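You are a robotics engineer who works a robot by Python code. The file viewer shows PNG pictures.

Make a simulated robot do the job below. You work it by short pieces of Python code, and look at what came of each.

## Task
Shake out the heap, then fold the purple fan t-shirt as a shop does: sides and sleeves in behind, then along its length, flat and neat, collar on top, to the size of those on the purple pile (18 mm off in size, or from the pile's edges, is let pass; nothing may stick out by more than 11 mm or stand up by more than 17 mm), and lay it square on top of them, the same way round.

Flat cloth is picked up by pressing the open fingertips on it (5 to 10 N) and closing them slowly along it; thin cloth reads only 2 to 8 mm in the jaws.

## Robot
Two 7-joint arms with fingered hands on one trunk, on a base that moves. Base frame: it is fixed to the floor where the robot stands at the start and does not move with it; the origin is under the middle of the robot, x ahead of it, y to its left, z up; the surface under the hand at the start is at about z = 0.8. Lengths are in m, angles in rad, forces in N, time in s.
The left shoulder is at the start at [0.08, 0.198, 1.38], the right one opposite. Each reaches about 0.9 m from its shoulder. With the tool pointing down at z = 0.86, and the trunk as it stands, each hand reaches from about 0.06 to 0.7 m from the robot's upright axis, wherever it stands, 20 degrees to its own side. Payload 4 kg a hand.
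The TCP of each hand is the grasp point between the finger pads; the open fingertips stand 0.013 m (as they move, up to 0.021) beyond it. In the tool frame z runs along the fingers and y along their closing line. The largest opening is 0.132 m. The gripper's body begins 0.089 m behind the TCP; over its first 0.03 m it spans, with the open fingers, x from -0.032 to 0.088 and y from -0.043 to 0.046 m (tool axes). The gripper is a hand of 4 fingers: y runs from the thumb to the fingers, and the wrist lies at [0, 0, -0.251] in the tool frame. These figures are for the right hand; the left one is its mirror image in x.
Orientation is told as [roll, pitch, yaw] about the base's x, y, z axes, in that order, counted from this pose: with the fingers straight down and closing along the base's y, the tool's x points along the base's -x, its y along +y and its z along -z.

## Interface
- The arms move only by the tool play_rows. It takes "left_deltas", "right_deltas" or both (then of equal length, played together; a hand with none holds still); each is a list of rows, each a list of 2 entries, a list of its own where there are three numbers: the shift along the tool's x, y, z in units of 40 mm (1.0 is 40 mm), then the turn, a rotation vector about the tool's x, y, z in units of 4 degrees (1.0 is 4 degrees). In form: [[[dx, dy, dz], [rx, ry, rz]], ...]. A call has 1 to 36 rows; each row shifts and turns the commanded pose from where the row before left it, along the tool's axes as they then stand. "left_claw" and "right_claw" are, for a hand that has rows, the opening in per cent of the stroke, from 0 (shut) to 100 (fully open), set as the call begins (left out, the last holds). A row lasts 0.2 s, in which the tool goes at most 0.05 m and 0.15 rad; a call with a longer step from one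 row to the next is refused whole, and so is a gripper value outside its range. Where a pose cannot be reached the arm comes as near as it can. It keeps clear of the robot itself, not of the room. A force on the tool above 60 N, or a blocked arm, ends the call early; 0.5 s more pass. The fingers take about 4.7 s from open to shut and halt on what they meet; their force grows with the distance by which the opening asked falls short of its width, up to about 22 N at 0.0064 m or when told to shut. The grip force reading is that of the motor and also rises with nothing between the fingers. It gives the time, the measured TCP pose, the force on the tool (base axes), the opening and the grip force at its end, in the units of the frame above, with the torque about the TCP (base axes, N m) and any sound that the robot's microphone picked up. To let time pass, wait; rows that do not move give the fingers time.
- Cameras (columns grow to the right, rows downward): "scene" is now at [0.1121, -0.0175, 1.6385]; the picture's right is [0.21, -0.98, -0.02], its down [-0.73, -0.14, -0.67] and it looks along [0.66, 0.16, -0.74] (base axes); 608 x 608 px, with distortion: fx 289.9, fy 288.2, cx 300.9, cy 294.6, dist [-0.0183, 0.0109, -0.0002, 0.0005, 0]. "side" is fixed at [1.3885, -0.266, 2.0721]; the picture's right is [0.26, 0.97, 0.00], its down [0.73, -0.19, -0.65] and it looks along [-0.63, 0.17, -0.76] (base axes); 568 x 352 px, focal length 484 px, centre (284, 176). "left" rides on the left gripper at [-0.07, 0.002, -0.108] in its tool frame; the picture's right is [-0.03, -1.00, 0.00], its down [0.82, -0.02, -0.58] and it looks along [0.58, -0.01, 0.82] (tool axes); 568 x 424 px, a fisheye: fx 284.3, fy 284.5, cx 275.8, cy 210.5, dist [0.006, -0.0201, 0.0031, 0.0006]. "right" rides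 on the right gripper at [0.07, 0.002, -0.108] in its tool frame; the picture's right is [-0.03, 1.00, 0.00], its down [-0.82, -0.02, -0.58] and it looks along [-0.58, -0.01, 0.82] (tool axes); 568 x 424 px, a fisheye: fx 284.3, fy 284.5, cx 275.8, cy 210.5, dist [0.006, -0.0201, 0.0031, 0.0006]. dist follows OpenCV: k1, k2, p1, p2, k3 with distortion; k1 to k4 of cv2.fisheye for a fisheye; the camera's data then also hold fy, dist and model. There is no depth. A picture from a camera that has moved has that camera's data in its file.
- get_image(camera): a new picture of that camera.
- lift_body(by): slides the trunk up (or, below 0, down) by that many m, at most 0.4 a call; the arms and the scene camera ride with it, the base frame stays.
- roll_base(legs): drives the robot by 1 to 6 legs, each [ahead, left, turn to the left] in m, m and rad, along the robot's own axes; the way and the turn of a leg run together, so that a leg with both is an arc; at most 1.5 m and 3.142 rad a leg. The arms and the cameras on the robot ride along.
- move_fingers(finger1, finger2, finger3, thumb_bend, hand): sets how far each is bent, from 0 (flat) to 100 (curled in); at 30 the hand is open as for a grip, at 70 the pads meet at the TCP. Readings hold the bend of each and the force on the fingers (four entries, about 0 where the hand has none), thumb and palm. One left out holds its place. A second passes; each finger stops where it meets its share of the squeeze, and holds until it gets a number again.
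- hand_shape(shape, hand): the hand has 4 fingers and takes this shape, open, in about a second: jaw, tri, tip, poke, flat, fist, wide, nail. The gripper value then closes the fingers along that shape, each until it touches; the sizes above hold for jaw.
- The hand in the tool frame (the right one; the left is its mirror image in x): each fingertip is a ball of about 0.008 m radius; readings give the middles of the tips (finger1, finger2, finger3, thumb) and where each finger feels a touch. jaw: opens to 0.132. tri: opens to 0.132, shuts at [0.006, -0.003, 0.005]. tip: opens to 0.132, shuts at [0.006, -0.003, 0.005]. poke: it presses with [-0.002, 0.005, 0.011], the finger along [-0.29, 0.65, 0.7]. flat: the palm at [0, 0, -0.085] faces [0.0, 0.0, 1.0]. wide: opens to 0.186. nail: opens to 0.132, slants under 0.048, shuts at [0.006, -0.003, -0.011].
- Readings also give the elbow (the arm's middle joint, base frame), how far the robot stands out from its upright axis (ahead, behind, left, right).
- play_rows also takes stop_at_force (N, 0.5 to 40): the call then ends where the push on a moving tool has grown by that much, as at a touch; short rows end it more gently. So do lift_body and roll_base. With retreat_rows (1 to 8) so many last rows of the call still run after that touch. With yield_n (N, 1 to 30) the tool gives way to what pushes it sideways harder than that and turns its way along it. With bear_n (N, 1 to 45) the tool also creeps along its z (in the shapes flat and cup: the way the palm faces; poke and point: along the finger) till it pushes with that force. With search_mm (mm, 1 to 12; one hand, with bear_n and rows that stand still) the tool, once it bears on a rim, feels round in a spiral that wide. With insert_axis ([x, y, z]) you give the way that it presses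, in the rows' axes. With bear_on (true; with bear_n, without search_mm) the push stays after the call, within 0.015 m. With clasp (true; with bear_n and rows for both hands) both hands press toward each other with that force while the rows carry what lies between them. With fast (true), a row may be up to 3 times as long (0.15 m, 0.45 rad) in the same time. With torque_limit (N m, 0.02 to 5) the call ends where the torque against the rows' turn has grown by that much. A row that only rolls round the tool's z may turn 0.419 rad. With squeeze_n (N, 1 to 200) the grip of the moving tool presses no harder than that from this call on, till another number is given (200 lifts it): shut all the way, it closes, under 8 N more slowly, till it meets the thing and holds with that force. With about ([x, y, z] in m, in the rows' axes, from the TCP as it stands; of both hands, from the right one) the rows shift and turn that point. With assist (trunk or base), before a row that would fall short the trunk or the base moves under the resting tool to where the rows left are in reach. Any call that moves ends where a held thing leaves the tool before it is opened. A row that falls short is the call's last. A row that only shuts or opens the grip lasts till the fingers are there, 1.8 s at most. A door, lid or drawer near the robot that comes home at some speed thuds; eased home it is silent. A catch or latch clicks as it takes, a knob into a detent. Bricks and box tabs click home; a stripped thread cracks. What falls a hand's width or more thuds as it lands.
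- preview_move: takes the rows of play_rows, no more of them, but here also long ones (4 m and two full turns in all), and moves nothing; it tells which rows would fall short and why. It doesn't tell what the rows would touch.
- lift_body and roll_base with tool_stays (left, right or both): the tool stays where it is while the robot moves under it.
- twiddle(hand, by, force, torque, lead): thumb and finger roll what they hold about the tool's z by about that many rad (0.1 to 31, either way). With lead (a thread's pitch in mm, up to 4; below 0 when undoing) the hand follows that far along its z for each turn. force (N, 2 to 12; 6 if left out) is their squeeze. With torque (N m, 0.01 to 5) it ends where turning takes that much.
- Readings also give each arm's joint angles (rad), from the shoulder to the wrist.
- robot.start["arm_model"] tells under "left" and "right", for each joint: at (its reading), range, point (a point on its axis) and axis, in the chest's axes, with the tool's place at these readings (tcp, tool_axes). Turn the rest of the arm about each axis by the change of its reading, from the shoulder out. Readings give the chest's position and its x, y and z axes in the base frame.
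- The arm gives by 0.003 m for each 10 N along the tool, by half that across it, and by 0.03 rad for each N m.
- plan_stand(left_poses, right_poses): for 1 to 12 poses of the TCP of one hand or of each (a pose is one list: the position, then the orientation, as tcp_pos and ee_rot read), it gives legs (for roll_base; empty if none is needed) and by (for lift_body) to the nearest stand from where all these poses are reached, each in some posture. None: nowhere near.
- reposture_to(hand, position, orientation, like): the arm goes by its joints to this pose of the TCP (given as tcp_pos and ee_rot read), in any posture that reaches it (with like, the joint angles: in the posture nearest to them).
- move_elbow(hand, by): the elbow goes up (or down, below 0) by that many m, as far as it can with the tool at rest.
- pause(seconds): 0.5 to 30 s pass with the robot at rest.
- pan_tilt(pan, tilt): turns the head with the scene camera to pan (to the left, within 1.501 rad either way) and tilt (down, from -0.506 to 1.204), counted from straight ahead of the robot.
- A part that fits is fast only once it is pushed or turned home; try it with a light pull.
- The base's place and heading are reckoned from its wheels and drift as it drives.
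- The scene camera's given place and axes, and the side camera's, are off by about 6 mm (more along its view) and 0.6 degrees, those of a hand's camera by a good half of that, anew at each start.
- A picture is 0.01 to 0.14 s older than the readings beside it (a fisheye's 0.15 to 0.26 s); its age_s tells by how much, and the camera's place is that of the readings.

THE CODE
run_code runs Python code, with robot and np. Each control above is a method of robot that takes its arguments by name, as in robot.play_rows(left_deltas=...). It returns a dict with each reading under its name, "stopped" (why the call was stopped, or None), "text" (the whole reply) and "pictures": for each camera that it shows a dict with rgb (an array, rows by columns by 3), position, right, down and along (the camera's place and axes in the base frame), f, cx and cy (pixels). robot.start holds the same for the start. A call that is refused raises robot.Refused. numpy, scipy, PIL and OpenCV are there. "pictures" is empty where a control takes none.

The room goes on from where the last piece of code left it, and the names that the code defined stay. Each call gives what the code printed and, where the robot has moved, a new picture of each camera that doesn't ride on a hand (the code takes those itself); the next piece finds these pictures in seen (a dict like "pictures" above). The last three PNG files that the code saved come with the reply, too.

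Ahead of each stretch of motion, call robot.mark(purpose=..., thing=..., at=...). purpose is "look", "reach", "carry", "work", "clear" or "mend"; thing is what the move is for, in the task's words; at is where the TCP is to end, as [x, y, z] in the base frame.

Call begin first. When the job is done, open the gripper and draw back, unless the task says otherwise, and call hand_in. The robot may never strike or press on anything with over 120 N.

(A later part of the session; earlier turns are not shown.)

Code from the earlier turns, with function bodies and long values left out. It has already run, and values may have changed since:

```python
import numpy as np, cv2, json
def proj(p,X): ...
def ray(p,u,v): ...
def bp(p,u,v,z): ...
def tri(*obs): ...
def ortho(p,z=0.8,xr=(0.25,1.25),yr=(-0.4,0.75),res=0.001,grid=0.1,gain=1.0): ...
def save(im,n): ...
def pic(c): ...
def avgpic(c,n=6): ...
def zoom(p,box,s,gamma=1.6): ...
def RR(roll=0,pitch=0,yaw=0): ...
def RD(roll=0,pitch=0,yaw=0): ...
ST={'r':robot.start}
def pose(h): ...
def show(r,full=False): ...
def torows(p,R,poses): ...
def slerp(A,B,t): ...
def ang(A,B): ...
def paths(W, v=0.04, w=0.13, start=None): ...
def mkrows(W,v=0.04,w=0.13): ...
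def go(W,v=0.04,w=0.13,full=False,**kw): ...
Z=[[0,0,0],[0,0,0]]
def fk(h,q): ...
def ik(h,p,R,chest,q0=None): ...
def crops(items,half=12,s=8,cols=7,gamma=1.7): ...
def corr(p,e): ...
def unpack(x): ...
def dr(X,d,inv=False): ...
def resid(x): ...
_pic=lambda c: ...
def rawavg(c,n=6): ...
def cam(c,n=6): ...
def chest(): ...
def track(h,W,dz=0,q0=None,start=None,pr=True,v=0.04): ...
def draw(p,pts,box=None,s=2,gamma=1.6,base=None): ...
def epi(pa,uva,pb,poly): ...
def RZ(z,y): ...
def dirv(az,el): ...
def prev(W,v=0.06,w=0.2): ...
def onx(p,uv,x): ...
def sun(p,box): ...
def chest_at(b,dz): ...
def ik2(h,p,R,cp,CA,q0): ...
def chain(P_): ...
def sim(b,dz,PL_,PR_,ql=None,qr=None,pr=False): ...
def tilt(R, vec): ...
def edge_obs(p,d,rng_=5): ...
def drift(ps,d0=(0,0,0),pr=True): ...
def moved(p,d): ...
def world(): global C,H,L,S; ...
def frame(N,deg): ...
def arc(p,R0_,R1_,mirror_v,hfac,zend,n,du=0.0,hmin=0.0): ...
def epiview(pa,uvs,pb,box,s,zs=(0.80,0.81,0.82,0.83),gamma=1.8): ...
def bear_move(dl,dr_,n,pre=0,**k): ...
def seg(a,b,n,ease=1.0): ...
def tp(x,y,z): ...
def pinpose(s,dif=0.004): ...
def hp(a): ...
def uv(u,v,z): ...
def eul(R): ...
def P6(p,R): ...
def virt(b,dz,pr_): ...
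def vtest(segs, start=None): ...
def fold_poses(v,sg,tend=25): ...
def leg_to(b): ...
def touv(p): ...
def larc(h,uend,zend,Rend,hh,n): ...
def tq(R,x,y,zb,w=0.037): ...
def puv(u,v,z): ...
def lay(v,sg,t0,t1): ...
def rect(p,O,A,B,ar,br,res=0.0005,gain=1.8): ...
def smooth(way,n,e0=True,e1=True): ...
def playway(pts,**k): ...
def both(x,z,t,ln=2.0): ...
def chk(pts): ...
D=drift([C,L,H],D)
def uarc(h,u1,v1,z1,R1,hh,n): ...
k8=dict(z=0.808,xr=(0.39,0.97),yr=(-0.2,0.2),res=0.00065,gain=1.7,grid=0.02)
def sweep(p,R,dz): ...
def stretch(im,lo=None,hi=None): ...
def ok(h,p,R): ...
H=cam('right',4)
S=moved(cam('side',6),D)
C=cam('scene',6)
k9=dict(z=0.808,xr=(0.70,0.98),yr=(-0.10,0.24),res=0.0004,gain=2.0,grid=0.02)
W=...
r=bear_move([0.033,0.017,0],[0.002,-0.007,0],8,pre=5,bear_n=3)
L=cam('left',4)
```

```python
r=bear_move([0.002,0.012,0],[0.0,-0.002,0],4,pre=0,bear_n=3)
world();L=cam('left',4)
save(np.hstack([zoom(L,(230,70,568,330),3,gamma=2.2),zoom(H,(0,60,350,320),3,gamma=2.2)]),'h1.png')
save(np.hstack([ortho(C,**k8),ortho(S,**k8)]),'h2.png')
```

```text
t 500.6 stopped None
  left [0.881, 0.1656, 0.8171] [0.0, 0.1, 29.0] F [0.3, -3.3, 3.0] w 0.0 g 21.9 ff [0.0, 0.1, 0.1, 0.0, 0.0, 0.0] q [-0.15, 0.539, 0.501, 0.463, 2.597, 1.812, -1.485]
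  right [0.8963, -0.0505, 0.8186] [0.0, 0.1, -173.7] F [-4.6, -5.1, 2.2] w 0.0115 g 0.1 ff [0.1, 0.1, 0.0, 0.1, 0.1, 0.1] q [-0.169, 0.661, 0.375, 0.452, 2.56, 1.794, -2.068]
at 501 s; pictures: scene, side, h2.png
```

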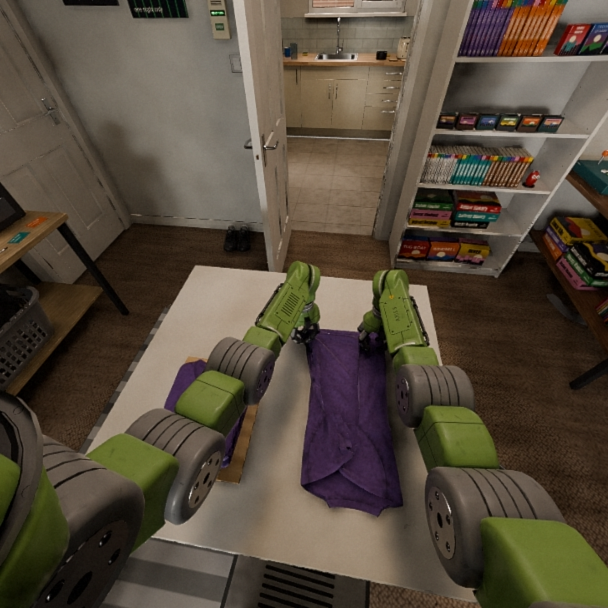

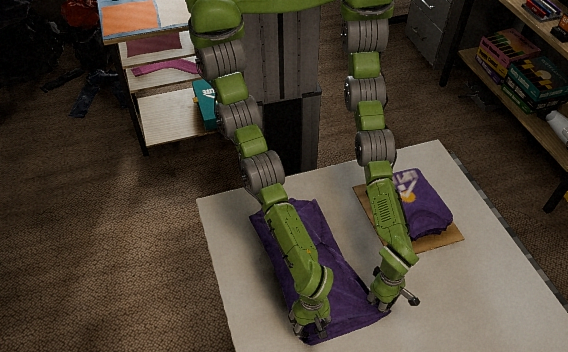

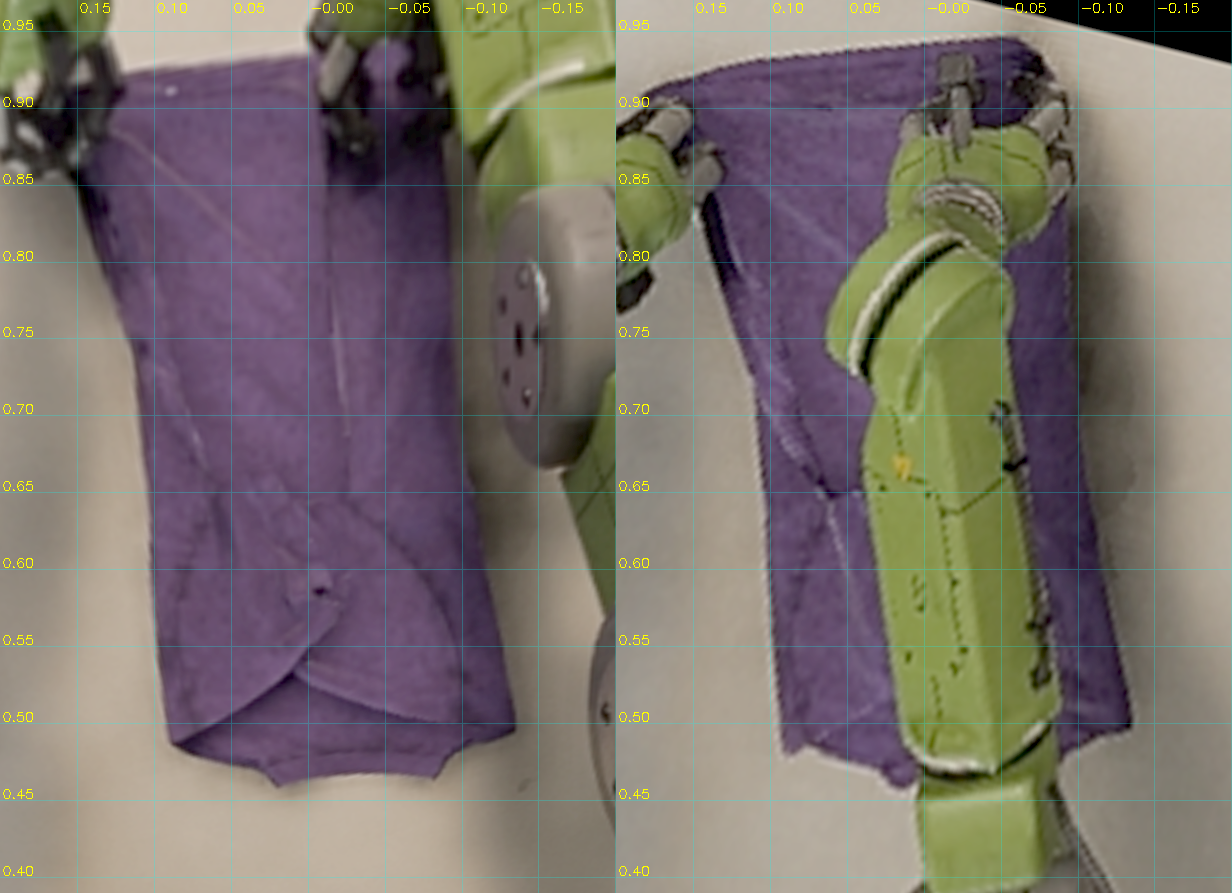

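```python
robot.mark(purpose='mend',thing='purple fan t-shirt: left sleeve',at=[0.59,0.03,0.9])
pl,Rl=pose('left');pr,Rr=pose('right')
W={'left':[(pl+[-0.002,0,0.03],Rl),(np.array([0.80,0.14,0.89]),RD(0,0,25)),(np.array([0.585,0.04,0.905]),RD(0,0,0))],'right':[(pr+[-0.002,0,0.03],Rr),(np.array([0.82,-0.08,0.89]),Rr),(np.array([0.60,-0.16,0.92]),RD(0,0,180))]}
r=prev(W)
if 'every row' in r['text']:
    r=go({h:W[h][:1] for h in W},v=0.015)
    r=go({h:W[h][1:] for h in W},v=0.035,left_claw=32,right_claw=32)
world();L=cam('left',5)
save(np.hstack([zoom(L,(0,0,568,424),1.7,gamma=2.2),zoom(H,(0,0,568,424),1.7,gamma=2.2)]),'i1.png')
ks=dict(z=0.81,xr=(0.44,0.72),yr=(-0.16,0.14),res=0.0004,gain=2.0,grid=0.02)
save(np.hstack([ortho(L,**ks),ortho(H,**ks)]),'i2.png')
save(np.hstack([ortho(C,**k8),ortho(S,**k8)]),'i3.png')
```

```text
7 rows: ['every row is in reach']
t 501.8 stopped None
  left [0.8786, 0.1655, 0.8456] [0.0, 0.2, 29.0] F [0.0, -1.2, 0.2] w 0.0 g 21.8 ff [0.0, 0.0, 0.0, 0.0, 0.0, 0.1] q [-0.15, 0.48, 0.616, 0.489, 2.541, 1.927, -1.539]
  right [0.8934, -0.0519, 0.8468] [-0.1, 0.1, -173.7] F [-6.6, -6.7, -1.7] w 0.0108 g 0.0 ff [0.0, 0.0, 0.1, 0.0, 0.1, 0.0] q [-0.168, 0.585, 0.504, 0.489, 2.503, 1.918, -2.129]
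t 504.4 stopped None
  left [0.5823, 0.0405, 0.906] [0.2, -0.4, -0.1] F [1.1, -0.4, 1.8] w 0.0437 g 0.1 ff [0.0, 0.0, 0.0, 0.0, 0.0, 0.0] q [-0.695, -0.745, 1.445, 1.197, 2.238, 2.405, -1.792]
  right [0.5986, -0.16, 0.9206] [-0.1, 0.4, 179.8] F [-5.2, -7.3, -0.2] w 0.0414 g 0.1 ff [0.0, 0.1, 0.1, 0.0, 0.0, 0.0] q [0.042, -1.026, 1.506, 1.452, 2.145, 2.489, -2.59]
at 504 s; pictures: scene, side, i1.png, i2.png, i3.png
```

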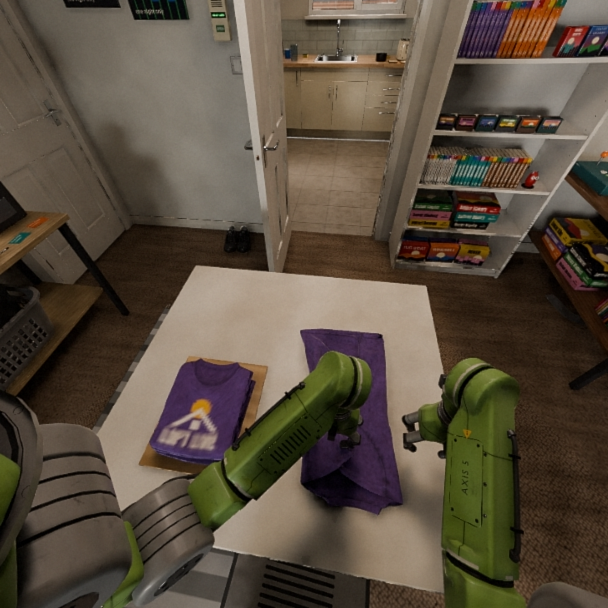

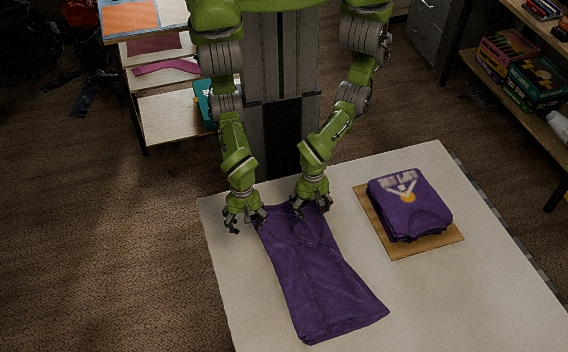

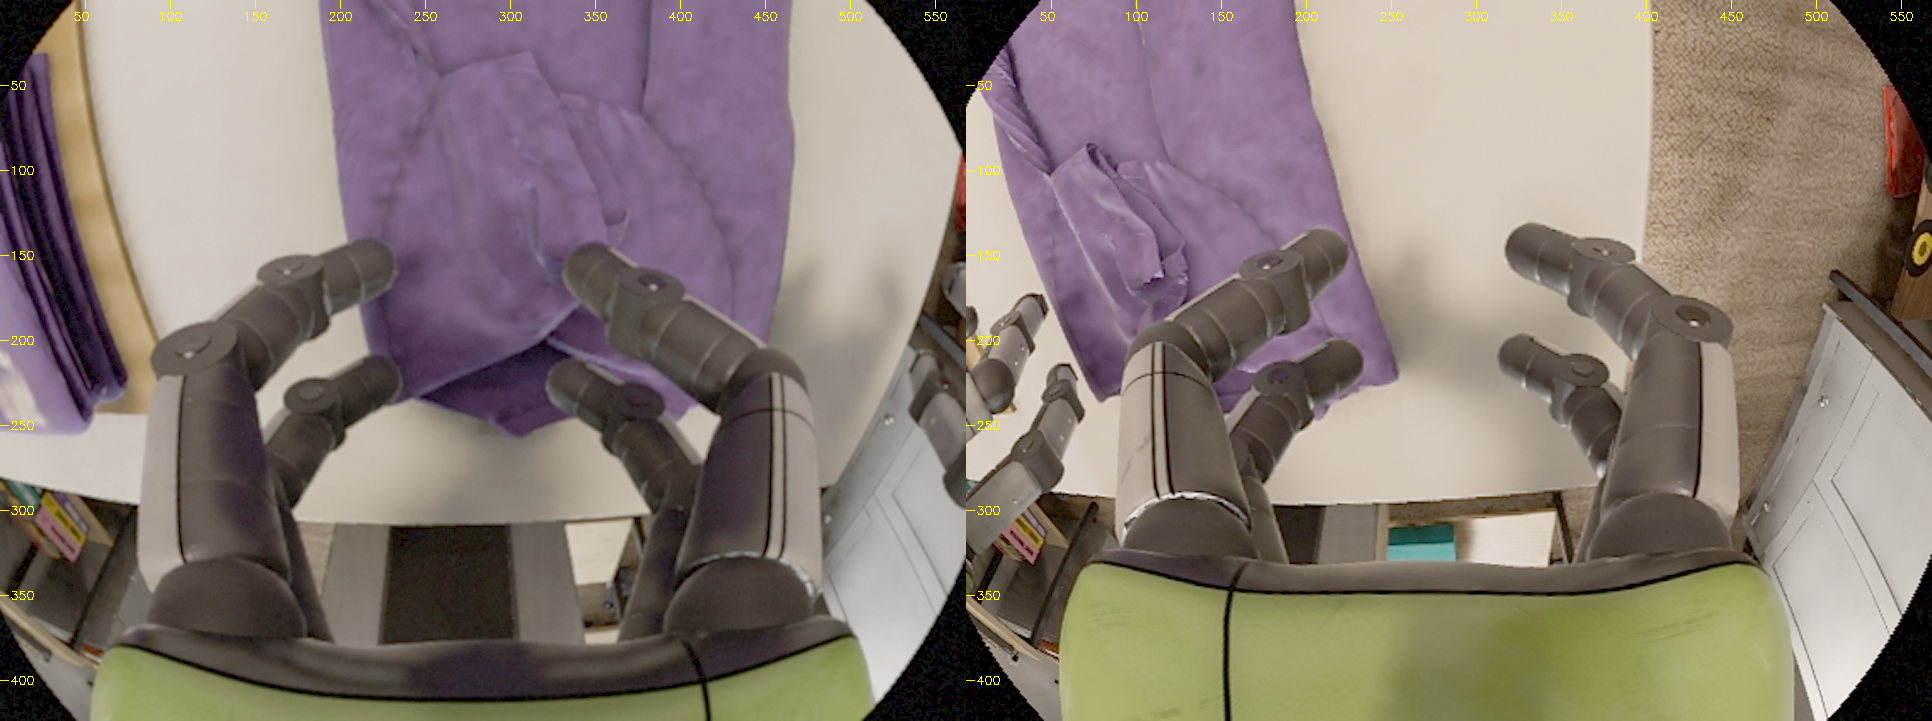

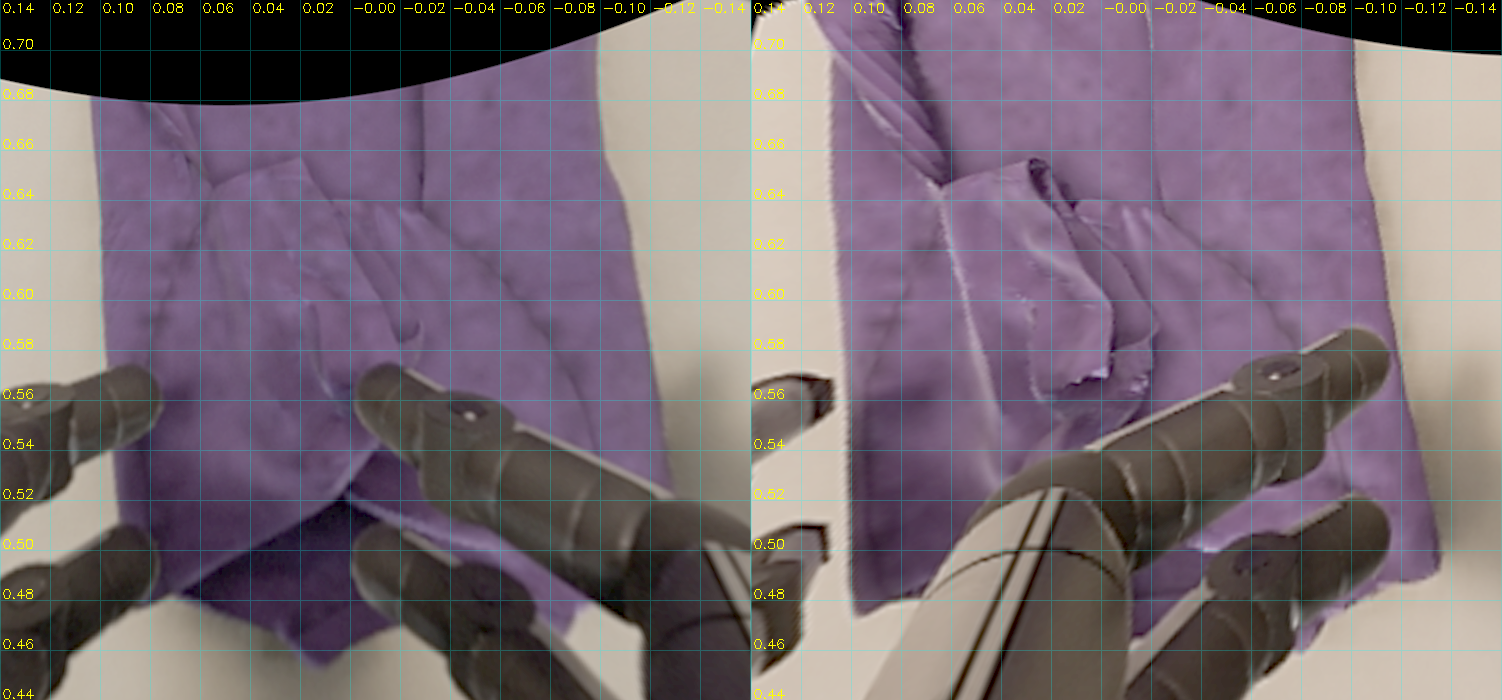

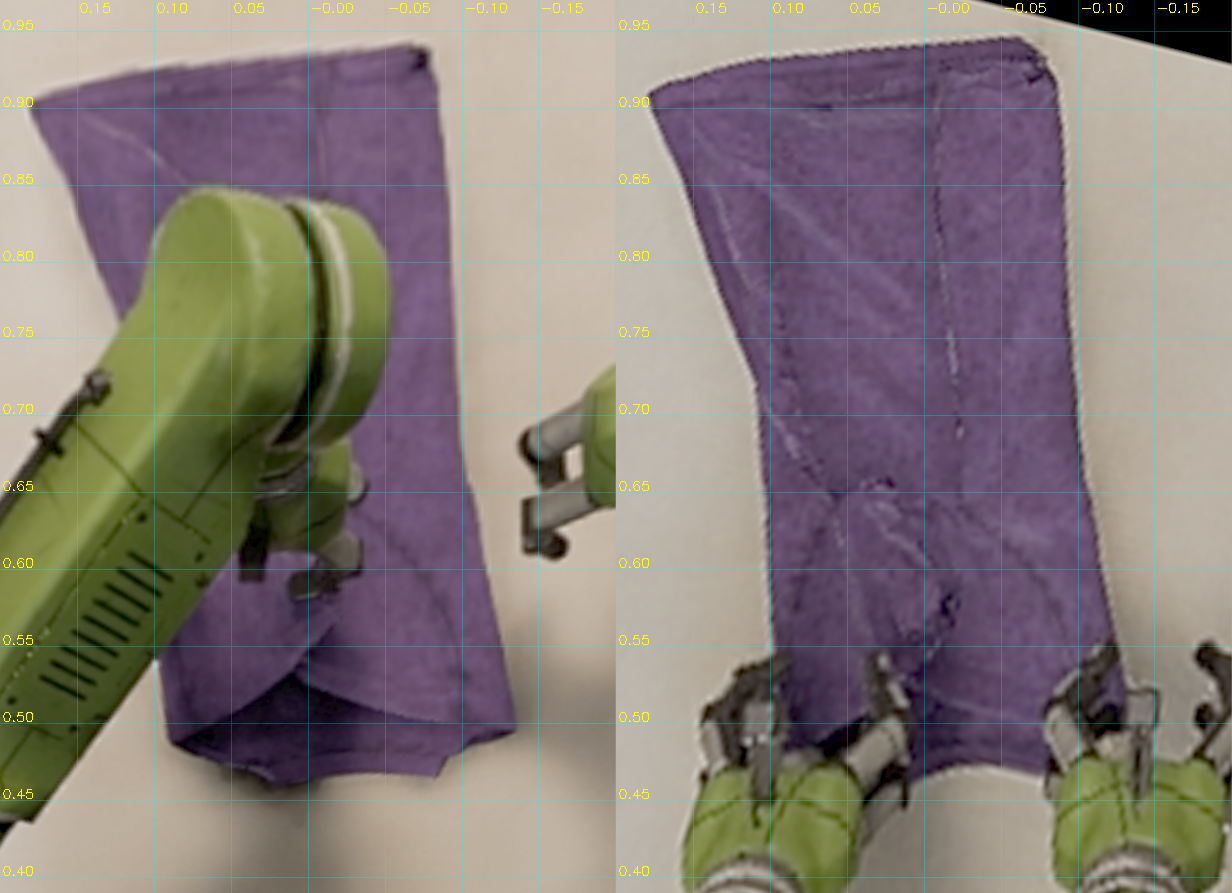

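```python
H=cam('right',10);L=cam('left',10)
a=zoom(H,(40,70,170,215),7,gamma=2.2);b=zoom(L,(250,20,400,215),5.2,gamma=2.2)
n=min(len(a),len(b));save(np.hstack([a[:n],b[:n]]),'j1.png');save(np.hstack([stretch(a[:n]),stretch(b[:n])]),'j2.png')
```

```text
at 504 s; pictures: j1.png, j2.png
```

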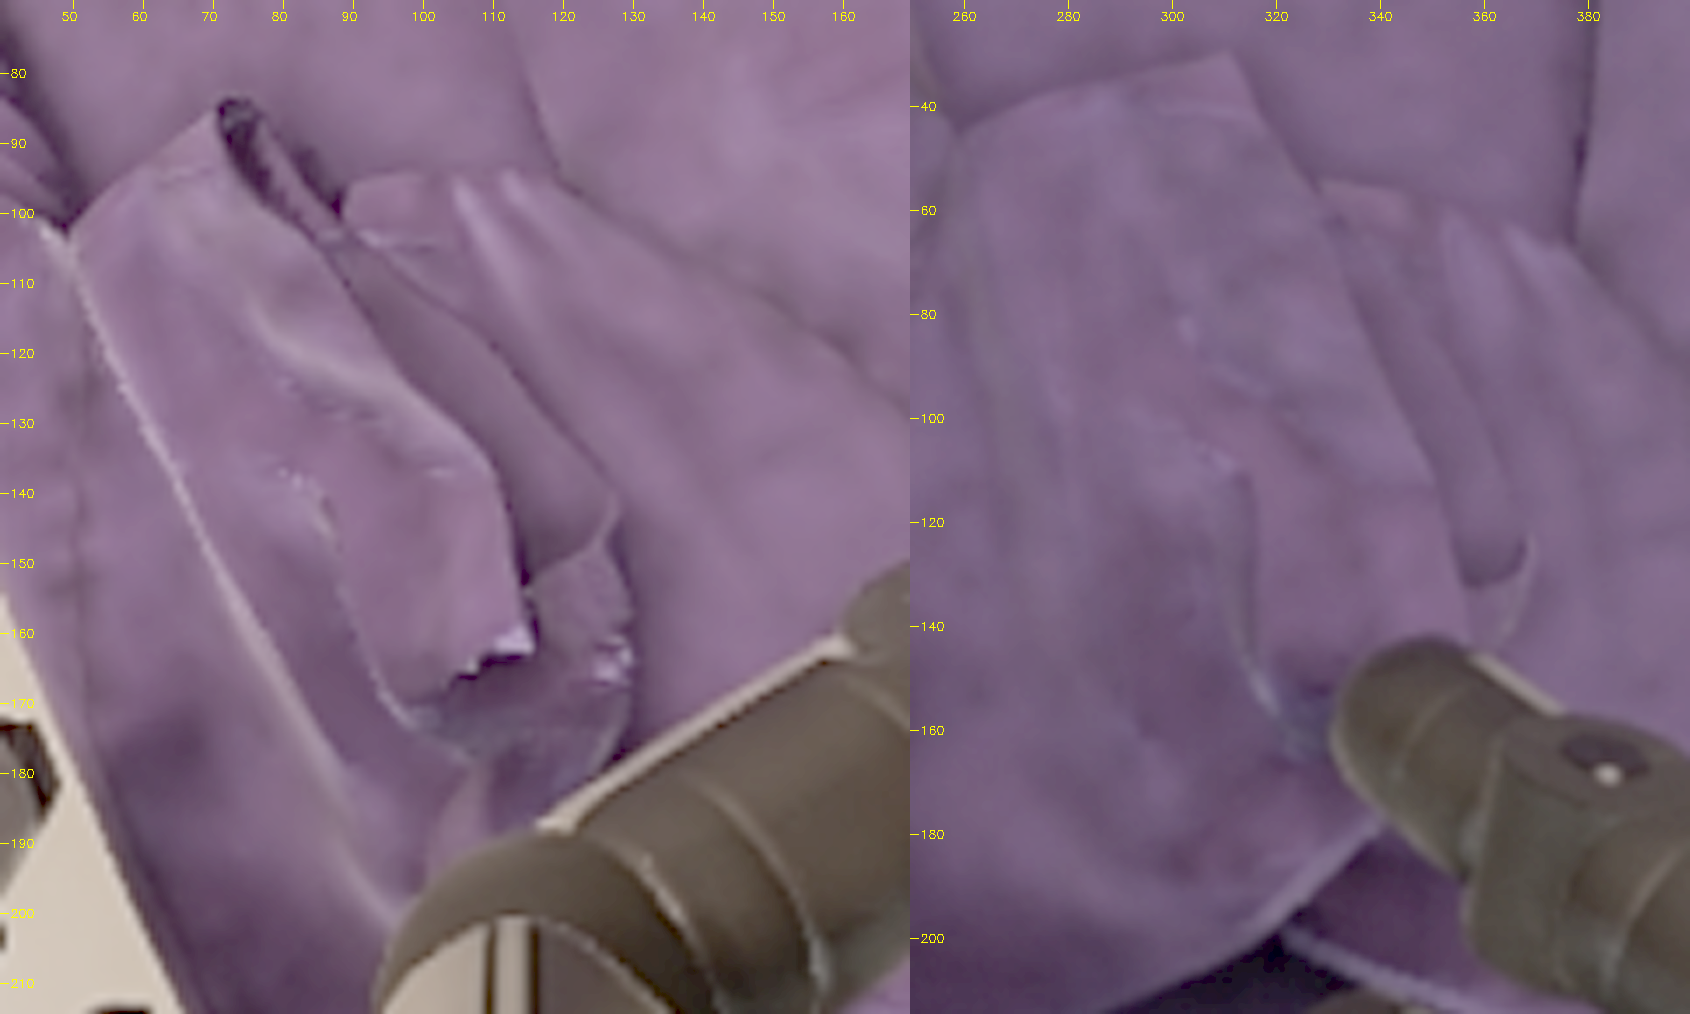

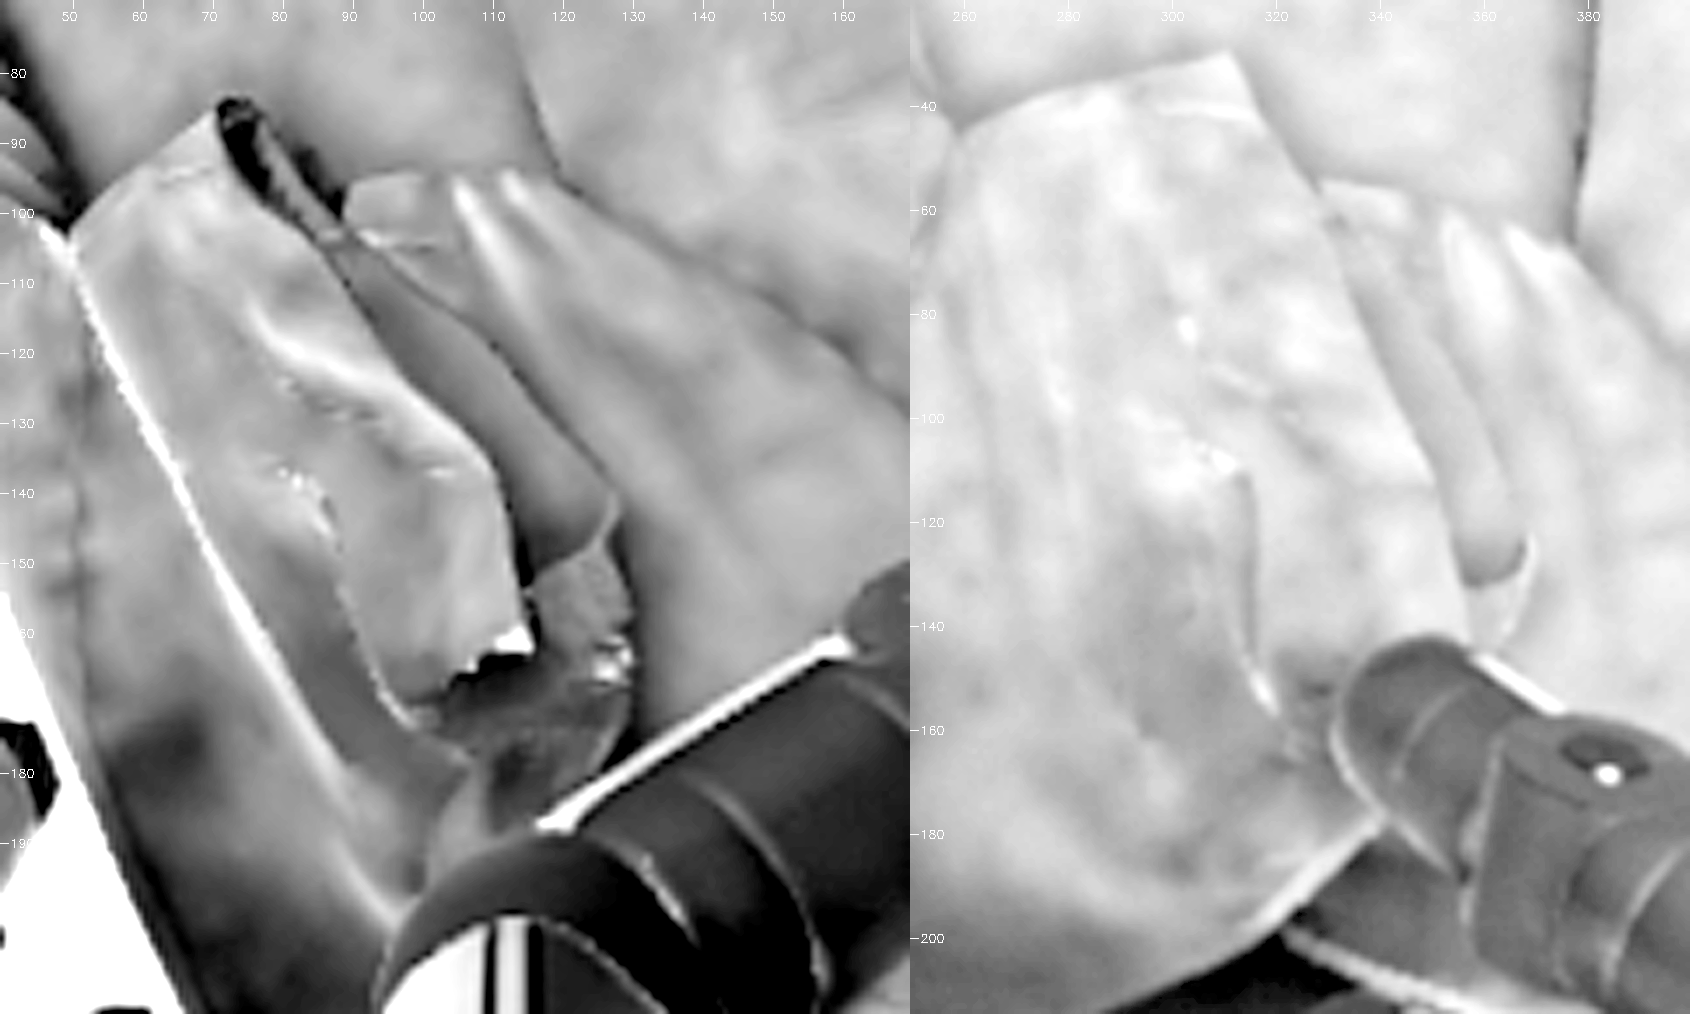

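```python
for nm,l,h in[('cuff far',(311,30),(73,85)),('armpit',(260,44),(50,103)),('upper edge mid',(351,112),(109.5,137)),('lower tip',(368,123),(127.5,141)),('lower edge',(359,90),(111,119)),('cross',(328,55),(88,96)),('R armpit',(377,66),(120,96)),('ridge',(317,152),(95,170))]:
    X,e=tri((L,*l),(H,*h));print(nm,X,np.round(e,4))
```

```text
cuff far [0.6562 0.0206 0.8162] [0.0006 0.0006]
armpit [0.646  0.0535 0.8194] [0.0001 0.0001]
upper edge mid [ 0.6006 -0.0104  0.8197] [0.0009 0.0009]
lower tip [ 0.5923 -0.0258  0.8149] [0.0006 0.0006]
lower edge [ 0.6166 -0.0152  0.8171] [0.001 0.001]
cross [0.6405 0.008  0.8128] [0.0005 0.0005]
R armpit [ 0.6352 -0.0276  0.8135] [0.001 0.001]
ridge [0.572  0.0126 0.8271] [0.0004 0.0004]
at 504 s; pictures: none, as the robot has not moved
```

```python
psi=19;cdir=np.array([-np.sin(np.radians(psi)),np.cos(np.radians(psi)),0])
Rg=tilt(RD(0,0,psi),cdir[:2]*4.5)
pg=np.array([0.598,-0.0225,0])+cdir*0.0115;pg[2]=0.8232
for s in(1,-1):print([(pg+Rg@np.array([a,s*0.0238,0.005])).round(4) for a in(0.018,-0.018)])
robot.mark(purpose='mend',thing='purple fan t-shirt: take the left cuff',at=pg.round(3).tolist())
W={'left':[(pg+[0,0,0.024],Rg)]}
r=prev(W)
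if 'every row' in r['text']:
    r=go(W,v=0.025,left_claw=24)
    L0=cam('left',3)
    p,R=pose('left');tips=[p+R@np.array(t) for t in r['left_fingertips']];print(np.round(tips,4))
    save(draw(L0,[np.array([t[0],t[1],0.814]) for t in tips],box=(150,40,430,300),s=3.6,gamma=2.2),'k1.png')
```

```text
[array([0.5694, 0.0053, 0.8201]), array([0.6034, 0.017 , 0.8201])]
[array([ 0.5848, -0.0395,  0.8163]), array([ 0.6189, -0.0278,  0.8163])]
2 rows: ['every row is in reach']
t 505.7 stopped None
  left [0.5954, -0.0126, 0.8464] [4.8, 0.4, 19.2] F [-0.2, -1.0, 2.2] w 0.0306 g 0.0 ff [0.1, 0.1, 0.0, 0.0, 0.0, 0.0] q [-0.803, -0.375, 1.145, 1.012, 2.26, 2.337, -1.306]
  right [0.6004, -0.1605, 0.9196] [0.0, 0.0, 179.9] F [-6.4, -8.6, -1.0] w 0.0414 g 0.1 ff [0.1, 0.0, 0.1, 0.0, 0.0, 0.1] q [0.038, -1.025, 1.51, 1.443, 2.14, 2.492, -2.59]
[[ 0.6046  0.0152  0.8434]
 [ 0.5713  0.0036  0.8432]
 [ 0.5854 -0.0401  0.8398]
 [ 0.6205 -0.0274  0.8389]]
at 506 s; pictures: scene, side, k1.png
```

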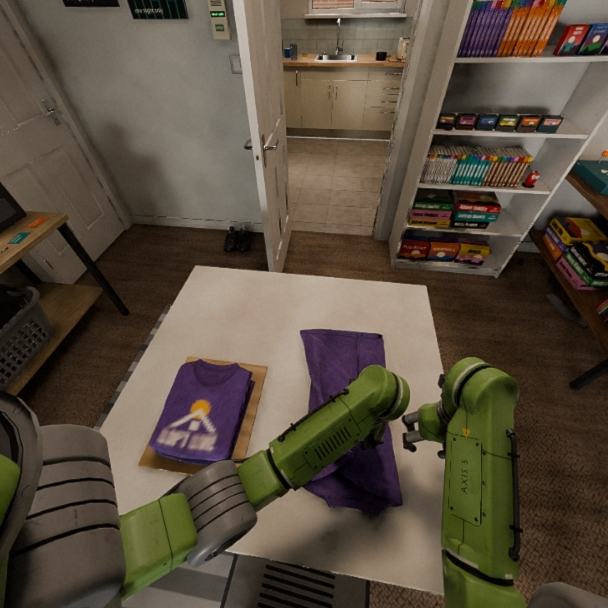

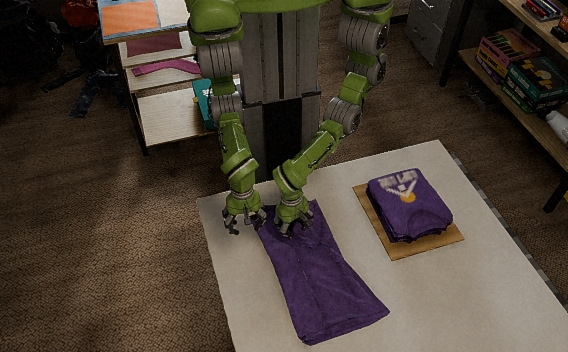

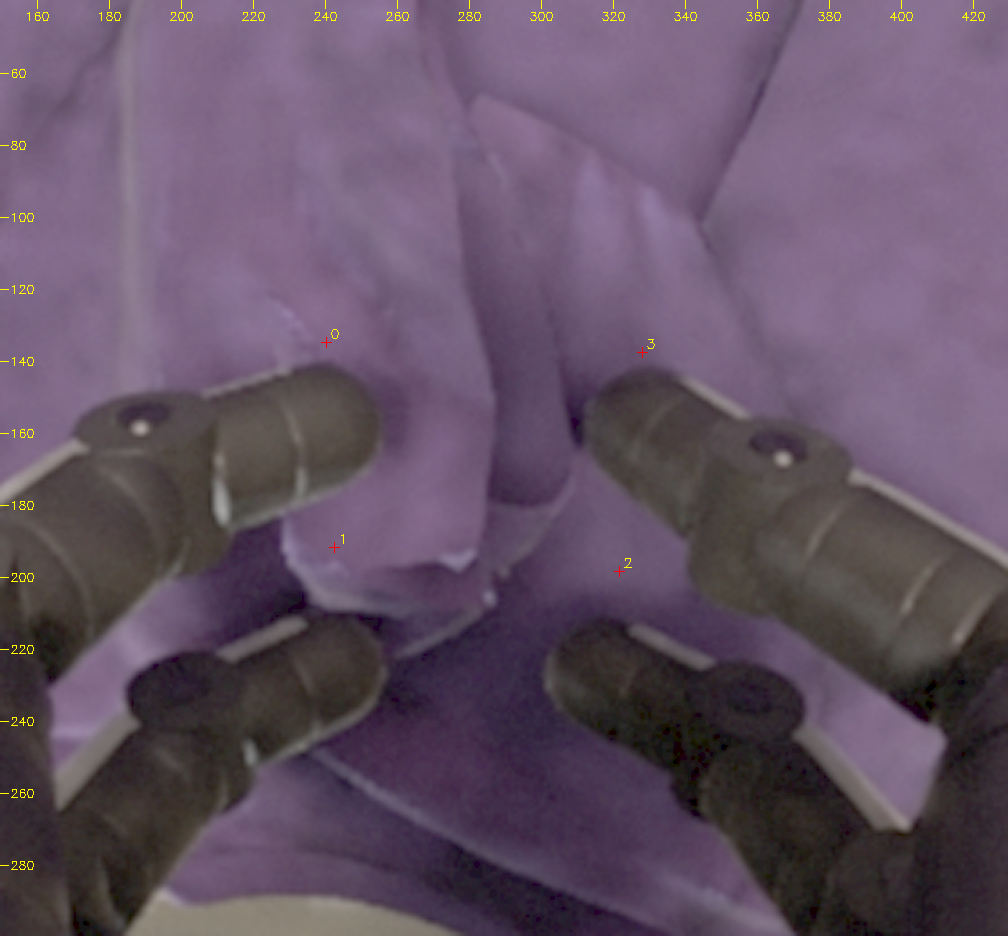

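```python
r=go({'left':[(pg,Rg)]},v=0.008)
r=show(robot.play_rows(left_deltas=[Z]*2,left_claw=0))
r=show(robot.play_rows(left_deltas=[Z]*2)) if r['left_gripper_width']>0.006 else r
L0=cam('left',3);H0=cam('right',3)
save(np.hstack([zoom(L0,(150,40,430,300),3.4,gamma=2.4),zoom(H0,(0,40,260,300),3.4,gamma=2.4)]),'k2.png')
```

```text
t 506.6 stopped None
  left [0.5945, -0.0115, 0.8242] [4.2, 0.0, 18.6] F [-0.1, -0.4, 1.8] w 0.031 g 0.0 ff [0.1, 0.0, 0.0, 0.0, 0.1, 0.1] q [-0.805, -0.363, 1.068, 1.037, 2.318, 2.248, -1.253]
  right [0.6, -0.16, 0.9199] [0.0, 0.1, 179.9] F [-6.6, -8.6, -1.1] w 0.0414 g 0.1 ff [0.1, 0.0, 0.1, 0.0, 0.0, 0.1] q [0.038, -1.025, 1.51, 1.443, 2.14, 2.492, -2.592]
t 509.1 stopped None
  left [0.5946, -0.0116, 0.8243] [4.2, 0.0, 18.6] F [0.1, -0.9, 1.1] w 0.0 g 21.6 ff [0.0, 0.0, 0.0, 0.0, 0.0, 0.0] q [-0.805, -0.363, 1.068, 1.037, 2.318, 2.246, -1.253]
  right [0.6001, -0.1601, 0.9197] [0.0, 0.1, 179.8] F [-6.3, -8.2, -1.2] w 0.0414 g 0.1 ff [0.0, 0.1, 0.0, 0.1, 0.1, 0.0] q [0.038, -1.025, 1.51, 1.443, 2.14, 2.492, -2.592]
at 511 s; pictures: scene, side, k2.png
```

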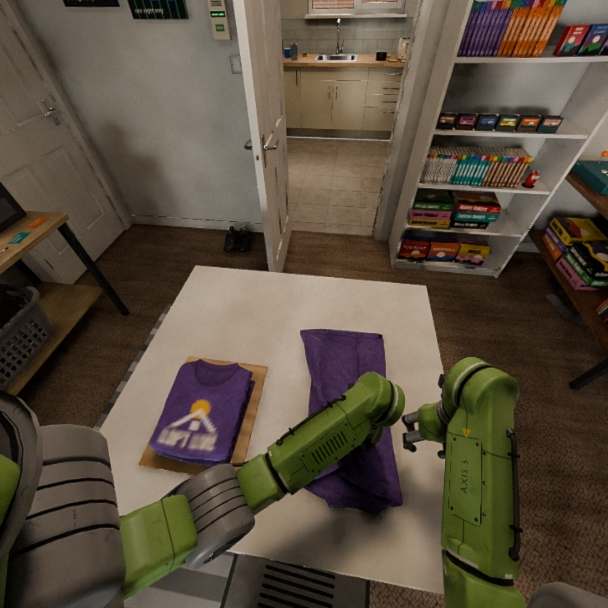

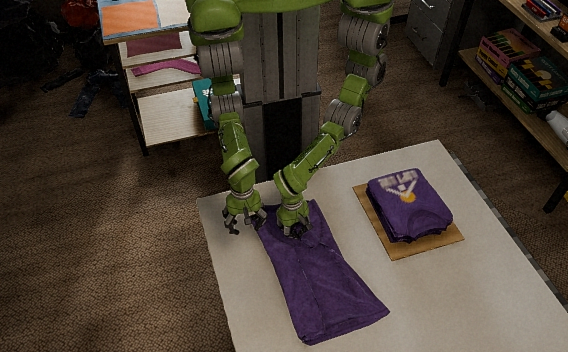

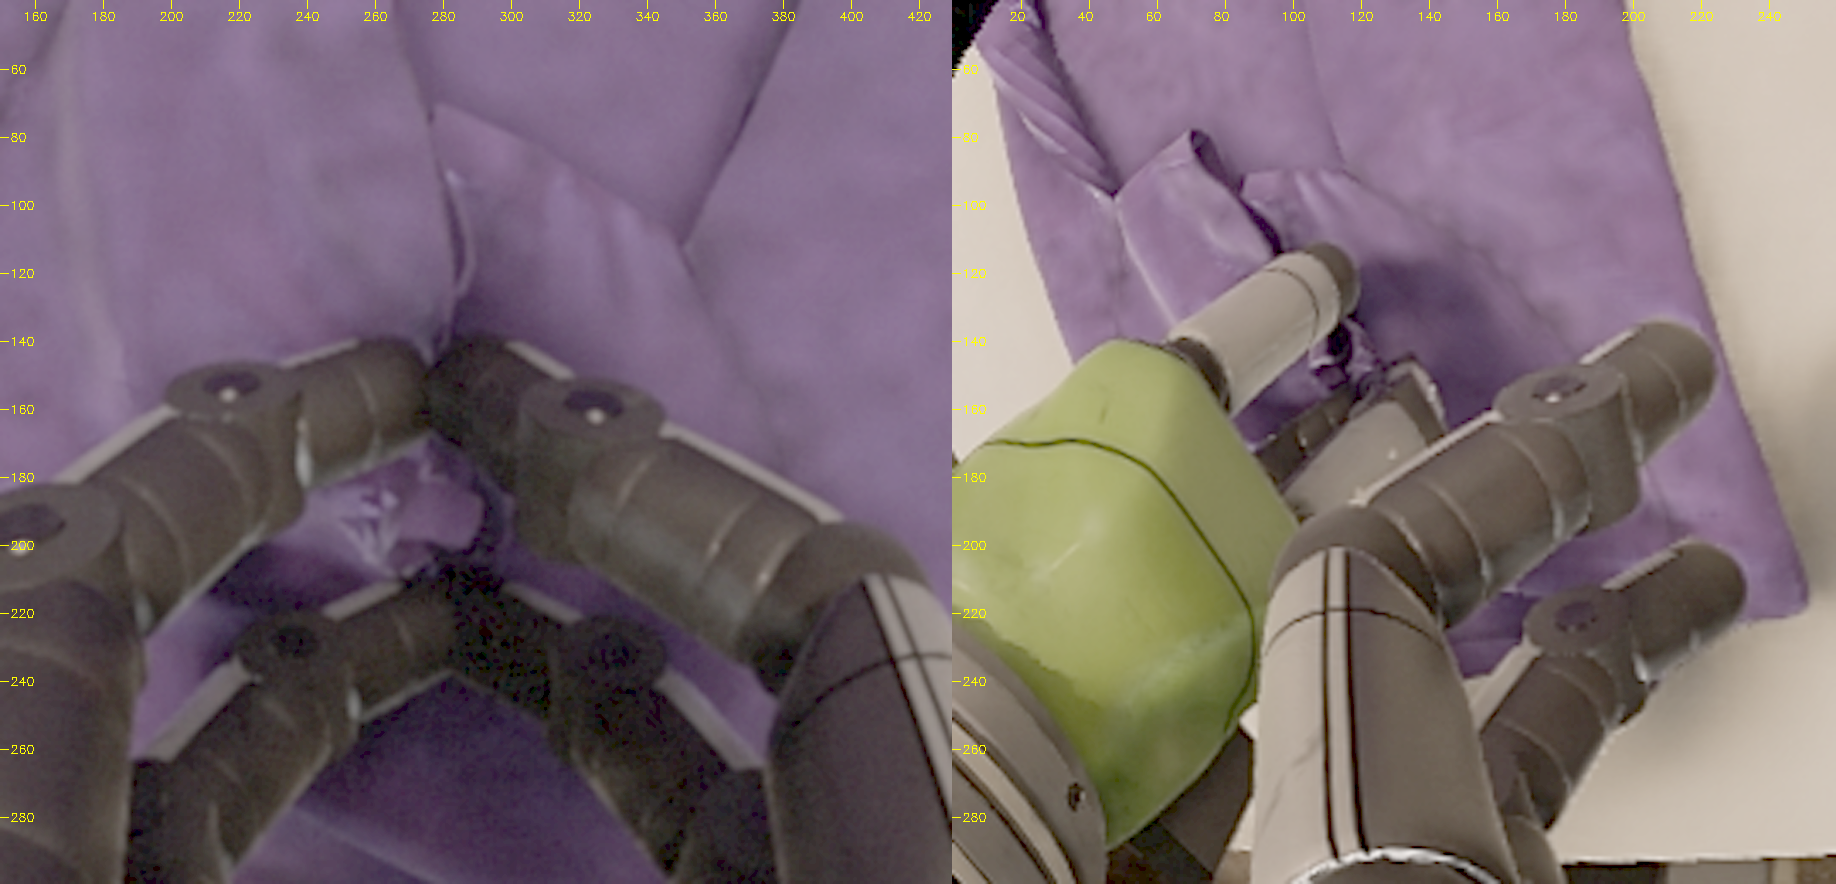

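```python
print(pose('left')[0],ST['r']['t'])
robot.mark(purpose='mend',thing='purple fan t-shirt: open the left sleeve',at=[0.575,0.19,0.85])
pl,Rl=pose('left')
r=go({'left':[(pl+[-0.003,0.012,0.03],Rl)]},v=0.008)
L0=cam('left',2);L0=cam('left',3);H0=cam('right',3);S=moved(cam('side',4),D)
save(np.hstack([zoom(L0,(150,20,430,300),3.4,gamma=2.4),zoom(H0,(0,20,260,300),3.4,gamma=2.4)]),'k3.png')
```

```text
[ 0.5946 -0.0116  0.8243] 509.1
t 512.2 stopped None
  left [0.5918, 0.0005, 0.8543] [4.1, 0.0, 18.6] F [-0.5, -1.7, -0.7] w 0.0 g 22.1 ff [0.1, 0.0, 0.0, 0.0, 0.1, 0.0] q [-0.787, -0.449, 1.189, 1.066, 2.244, 2.354, -1.344]
  right [0.6001, -0.1601, 0.9198] [0.0, 0.1, 179.8] F [-6.1, -7.7, -1.1] w 0.0414 g 0.1 ff [0.0, 0.0, 0.0, 0.0, 0.1, 0.1] q [0.038, -1.025, 1.51, 1.443, 2.14, 2.492, -2.592]
at 512 s; pictures: scene, side, k3.png
```

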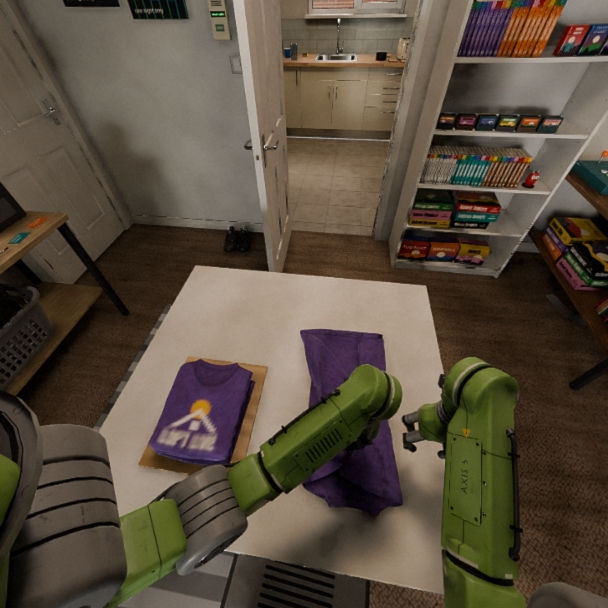

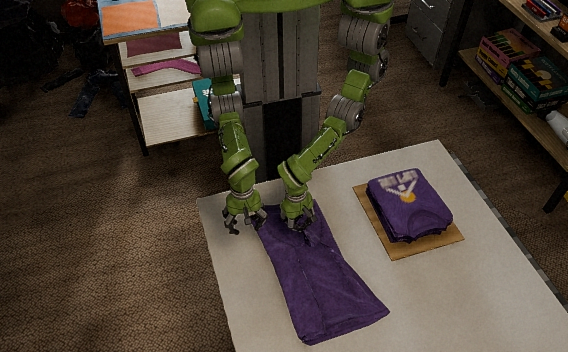

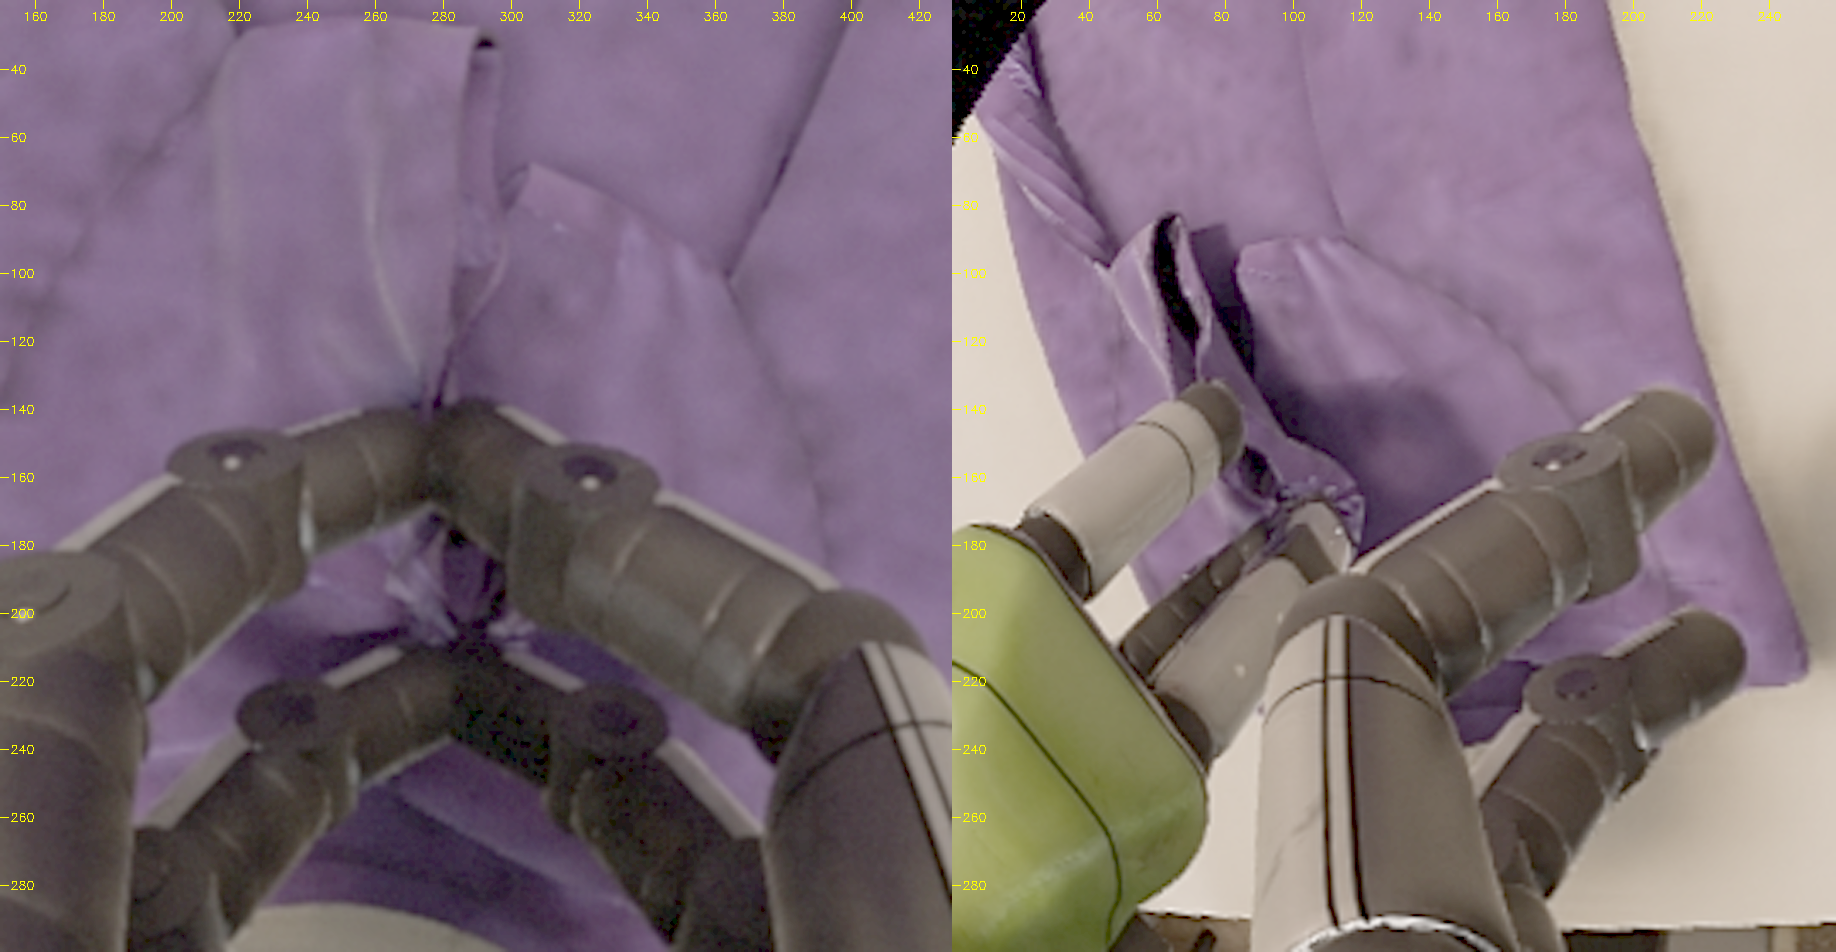

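```python
pl,Rl=pose('left');pr,Rr=pose('right')
Ro=tilt(RD(0,0,0),[0,-10])
way=[(0.589,0.015,0.872),(0.584,0.04,0.89),(0.578,0.07,0.902),(0.573,0.10,0.905),(0.569,0.13,0.899),(0.566,0.158,0.884),(0.564,0.178,0.866),(0.563,0.187,0.855)]
WL=[(np.array(p),slerp(Rl,Ro,(i+1)/len(way))) for i,p in enumerate(way)]
WL=[q for a,b in zip([(pl,Rl)]+WL[:-1],WL) for q in seg(a,b,2)]
WR=seg((pr,Rr),(np.array([0.575,-0.02,0.90]),RD(0,0,180)),len(WL))
rl=torows(pl,Rl,WL);rr=torows(pr,Rr,WR)
r=robot.preview_move(left_deltas=rl,right_deltas=rr);print(r['text'][:200])
if 'every row' in r['text']: r=show(robot.play_rows(left_deltas=rl,right_deltas=rr))
world();H=cam('right',6)
save(np.hstack([zoom(L,(0,0,568,424),1.7,gamma=2.2),zoom(H,(0,0,568,424),1.7,gamma=2.2)]),'l1.png')
ks=dict(z=0.808,xr=(0.44,0.72),yr=(-0.16,0.2),res=0.0004,gain=2.0,grid=0.02)
save(np.hstack([ortho(L,**ks),ortho(H,**ks)]),'l2.png')
save(np.hstack([ortho(C,**k8),ortho(S,**k8)]),'l3.png')
```

```text
every row is in reach
left fingertips at the last pose, as now bent (base frame): [[0.581, 0.194, 0.847], [0.545, 0.189, 0.847], [0.545, 0.18, 0.849], [0.583, 0.183, 0.848]]
right fingertips at the la
t 516.7 stopped None
  left [0.5627, 0.1877, 0.8536] [-9.8, -0.4, 0.1] F [0.5, -1.0, 2.6] w 0.0 g 21.9 ff [0.0, 0.0, 0.0, 0.1, 0.0, 0.1] q [-0.073, -1.056, 1.248, 1.55, 2.602, 2.128, -2.199]
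  right [0.5737, -0.0185, 0.9012] [0.0, 0.1, 179.9] F [-4.4, -6.2, -1.3] w 0.0414 g 0.1 ff [0.1, 0.0, 0.1, 0.0, 0.1, 0.0] q [-0.497, -0.89, 1.333, 1.489, 2.117, 2.524, -2.079]
at 522 s; pictures: scene, side, l1.png, l2.png, l3.png
```

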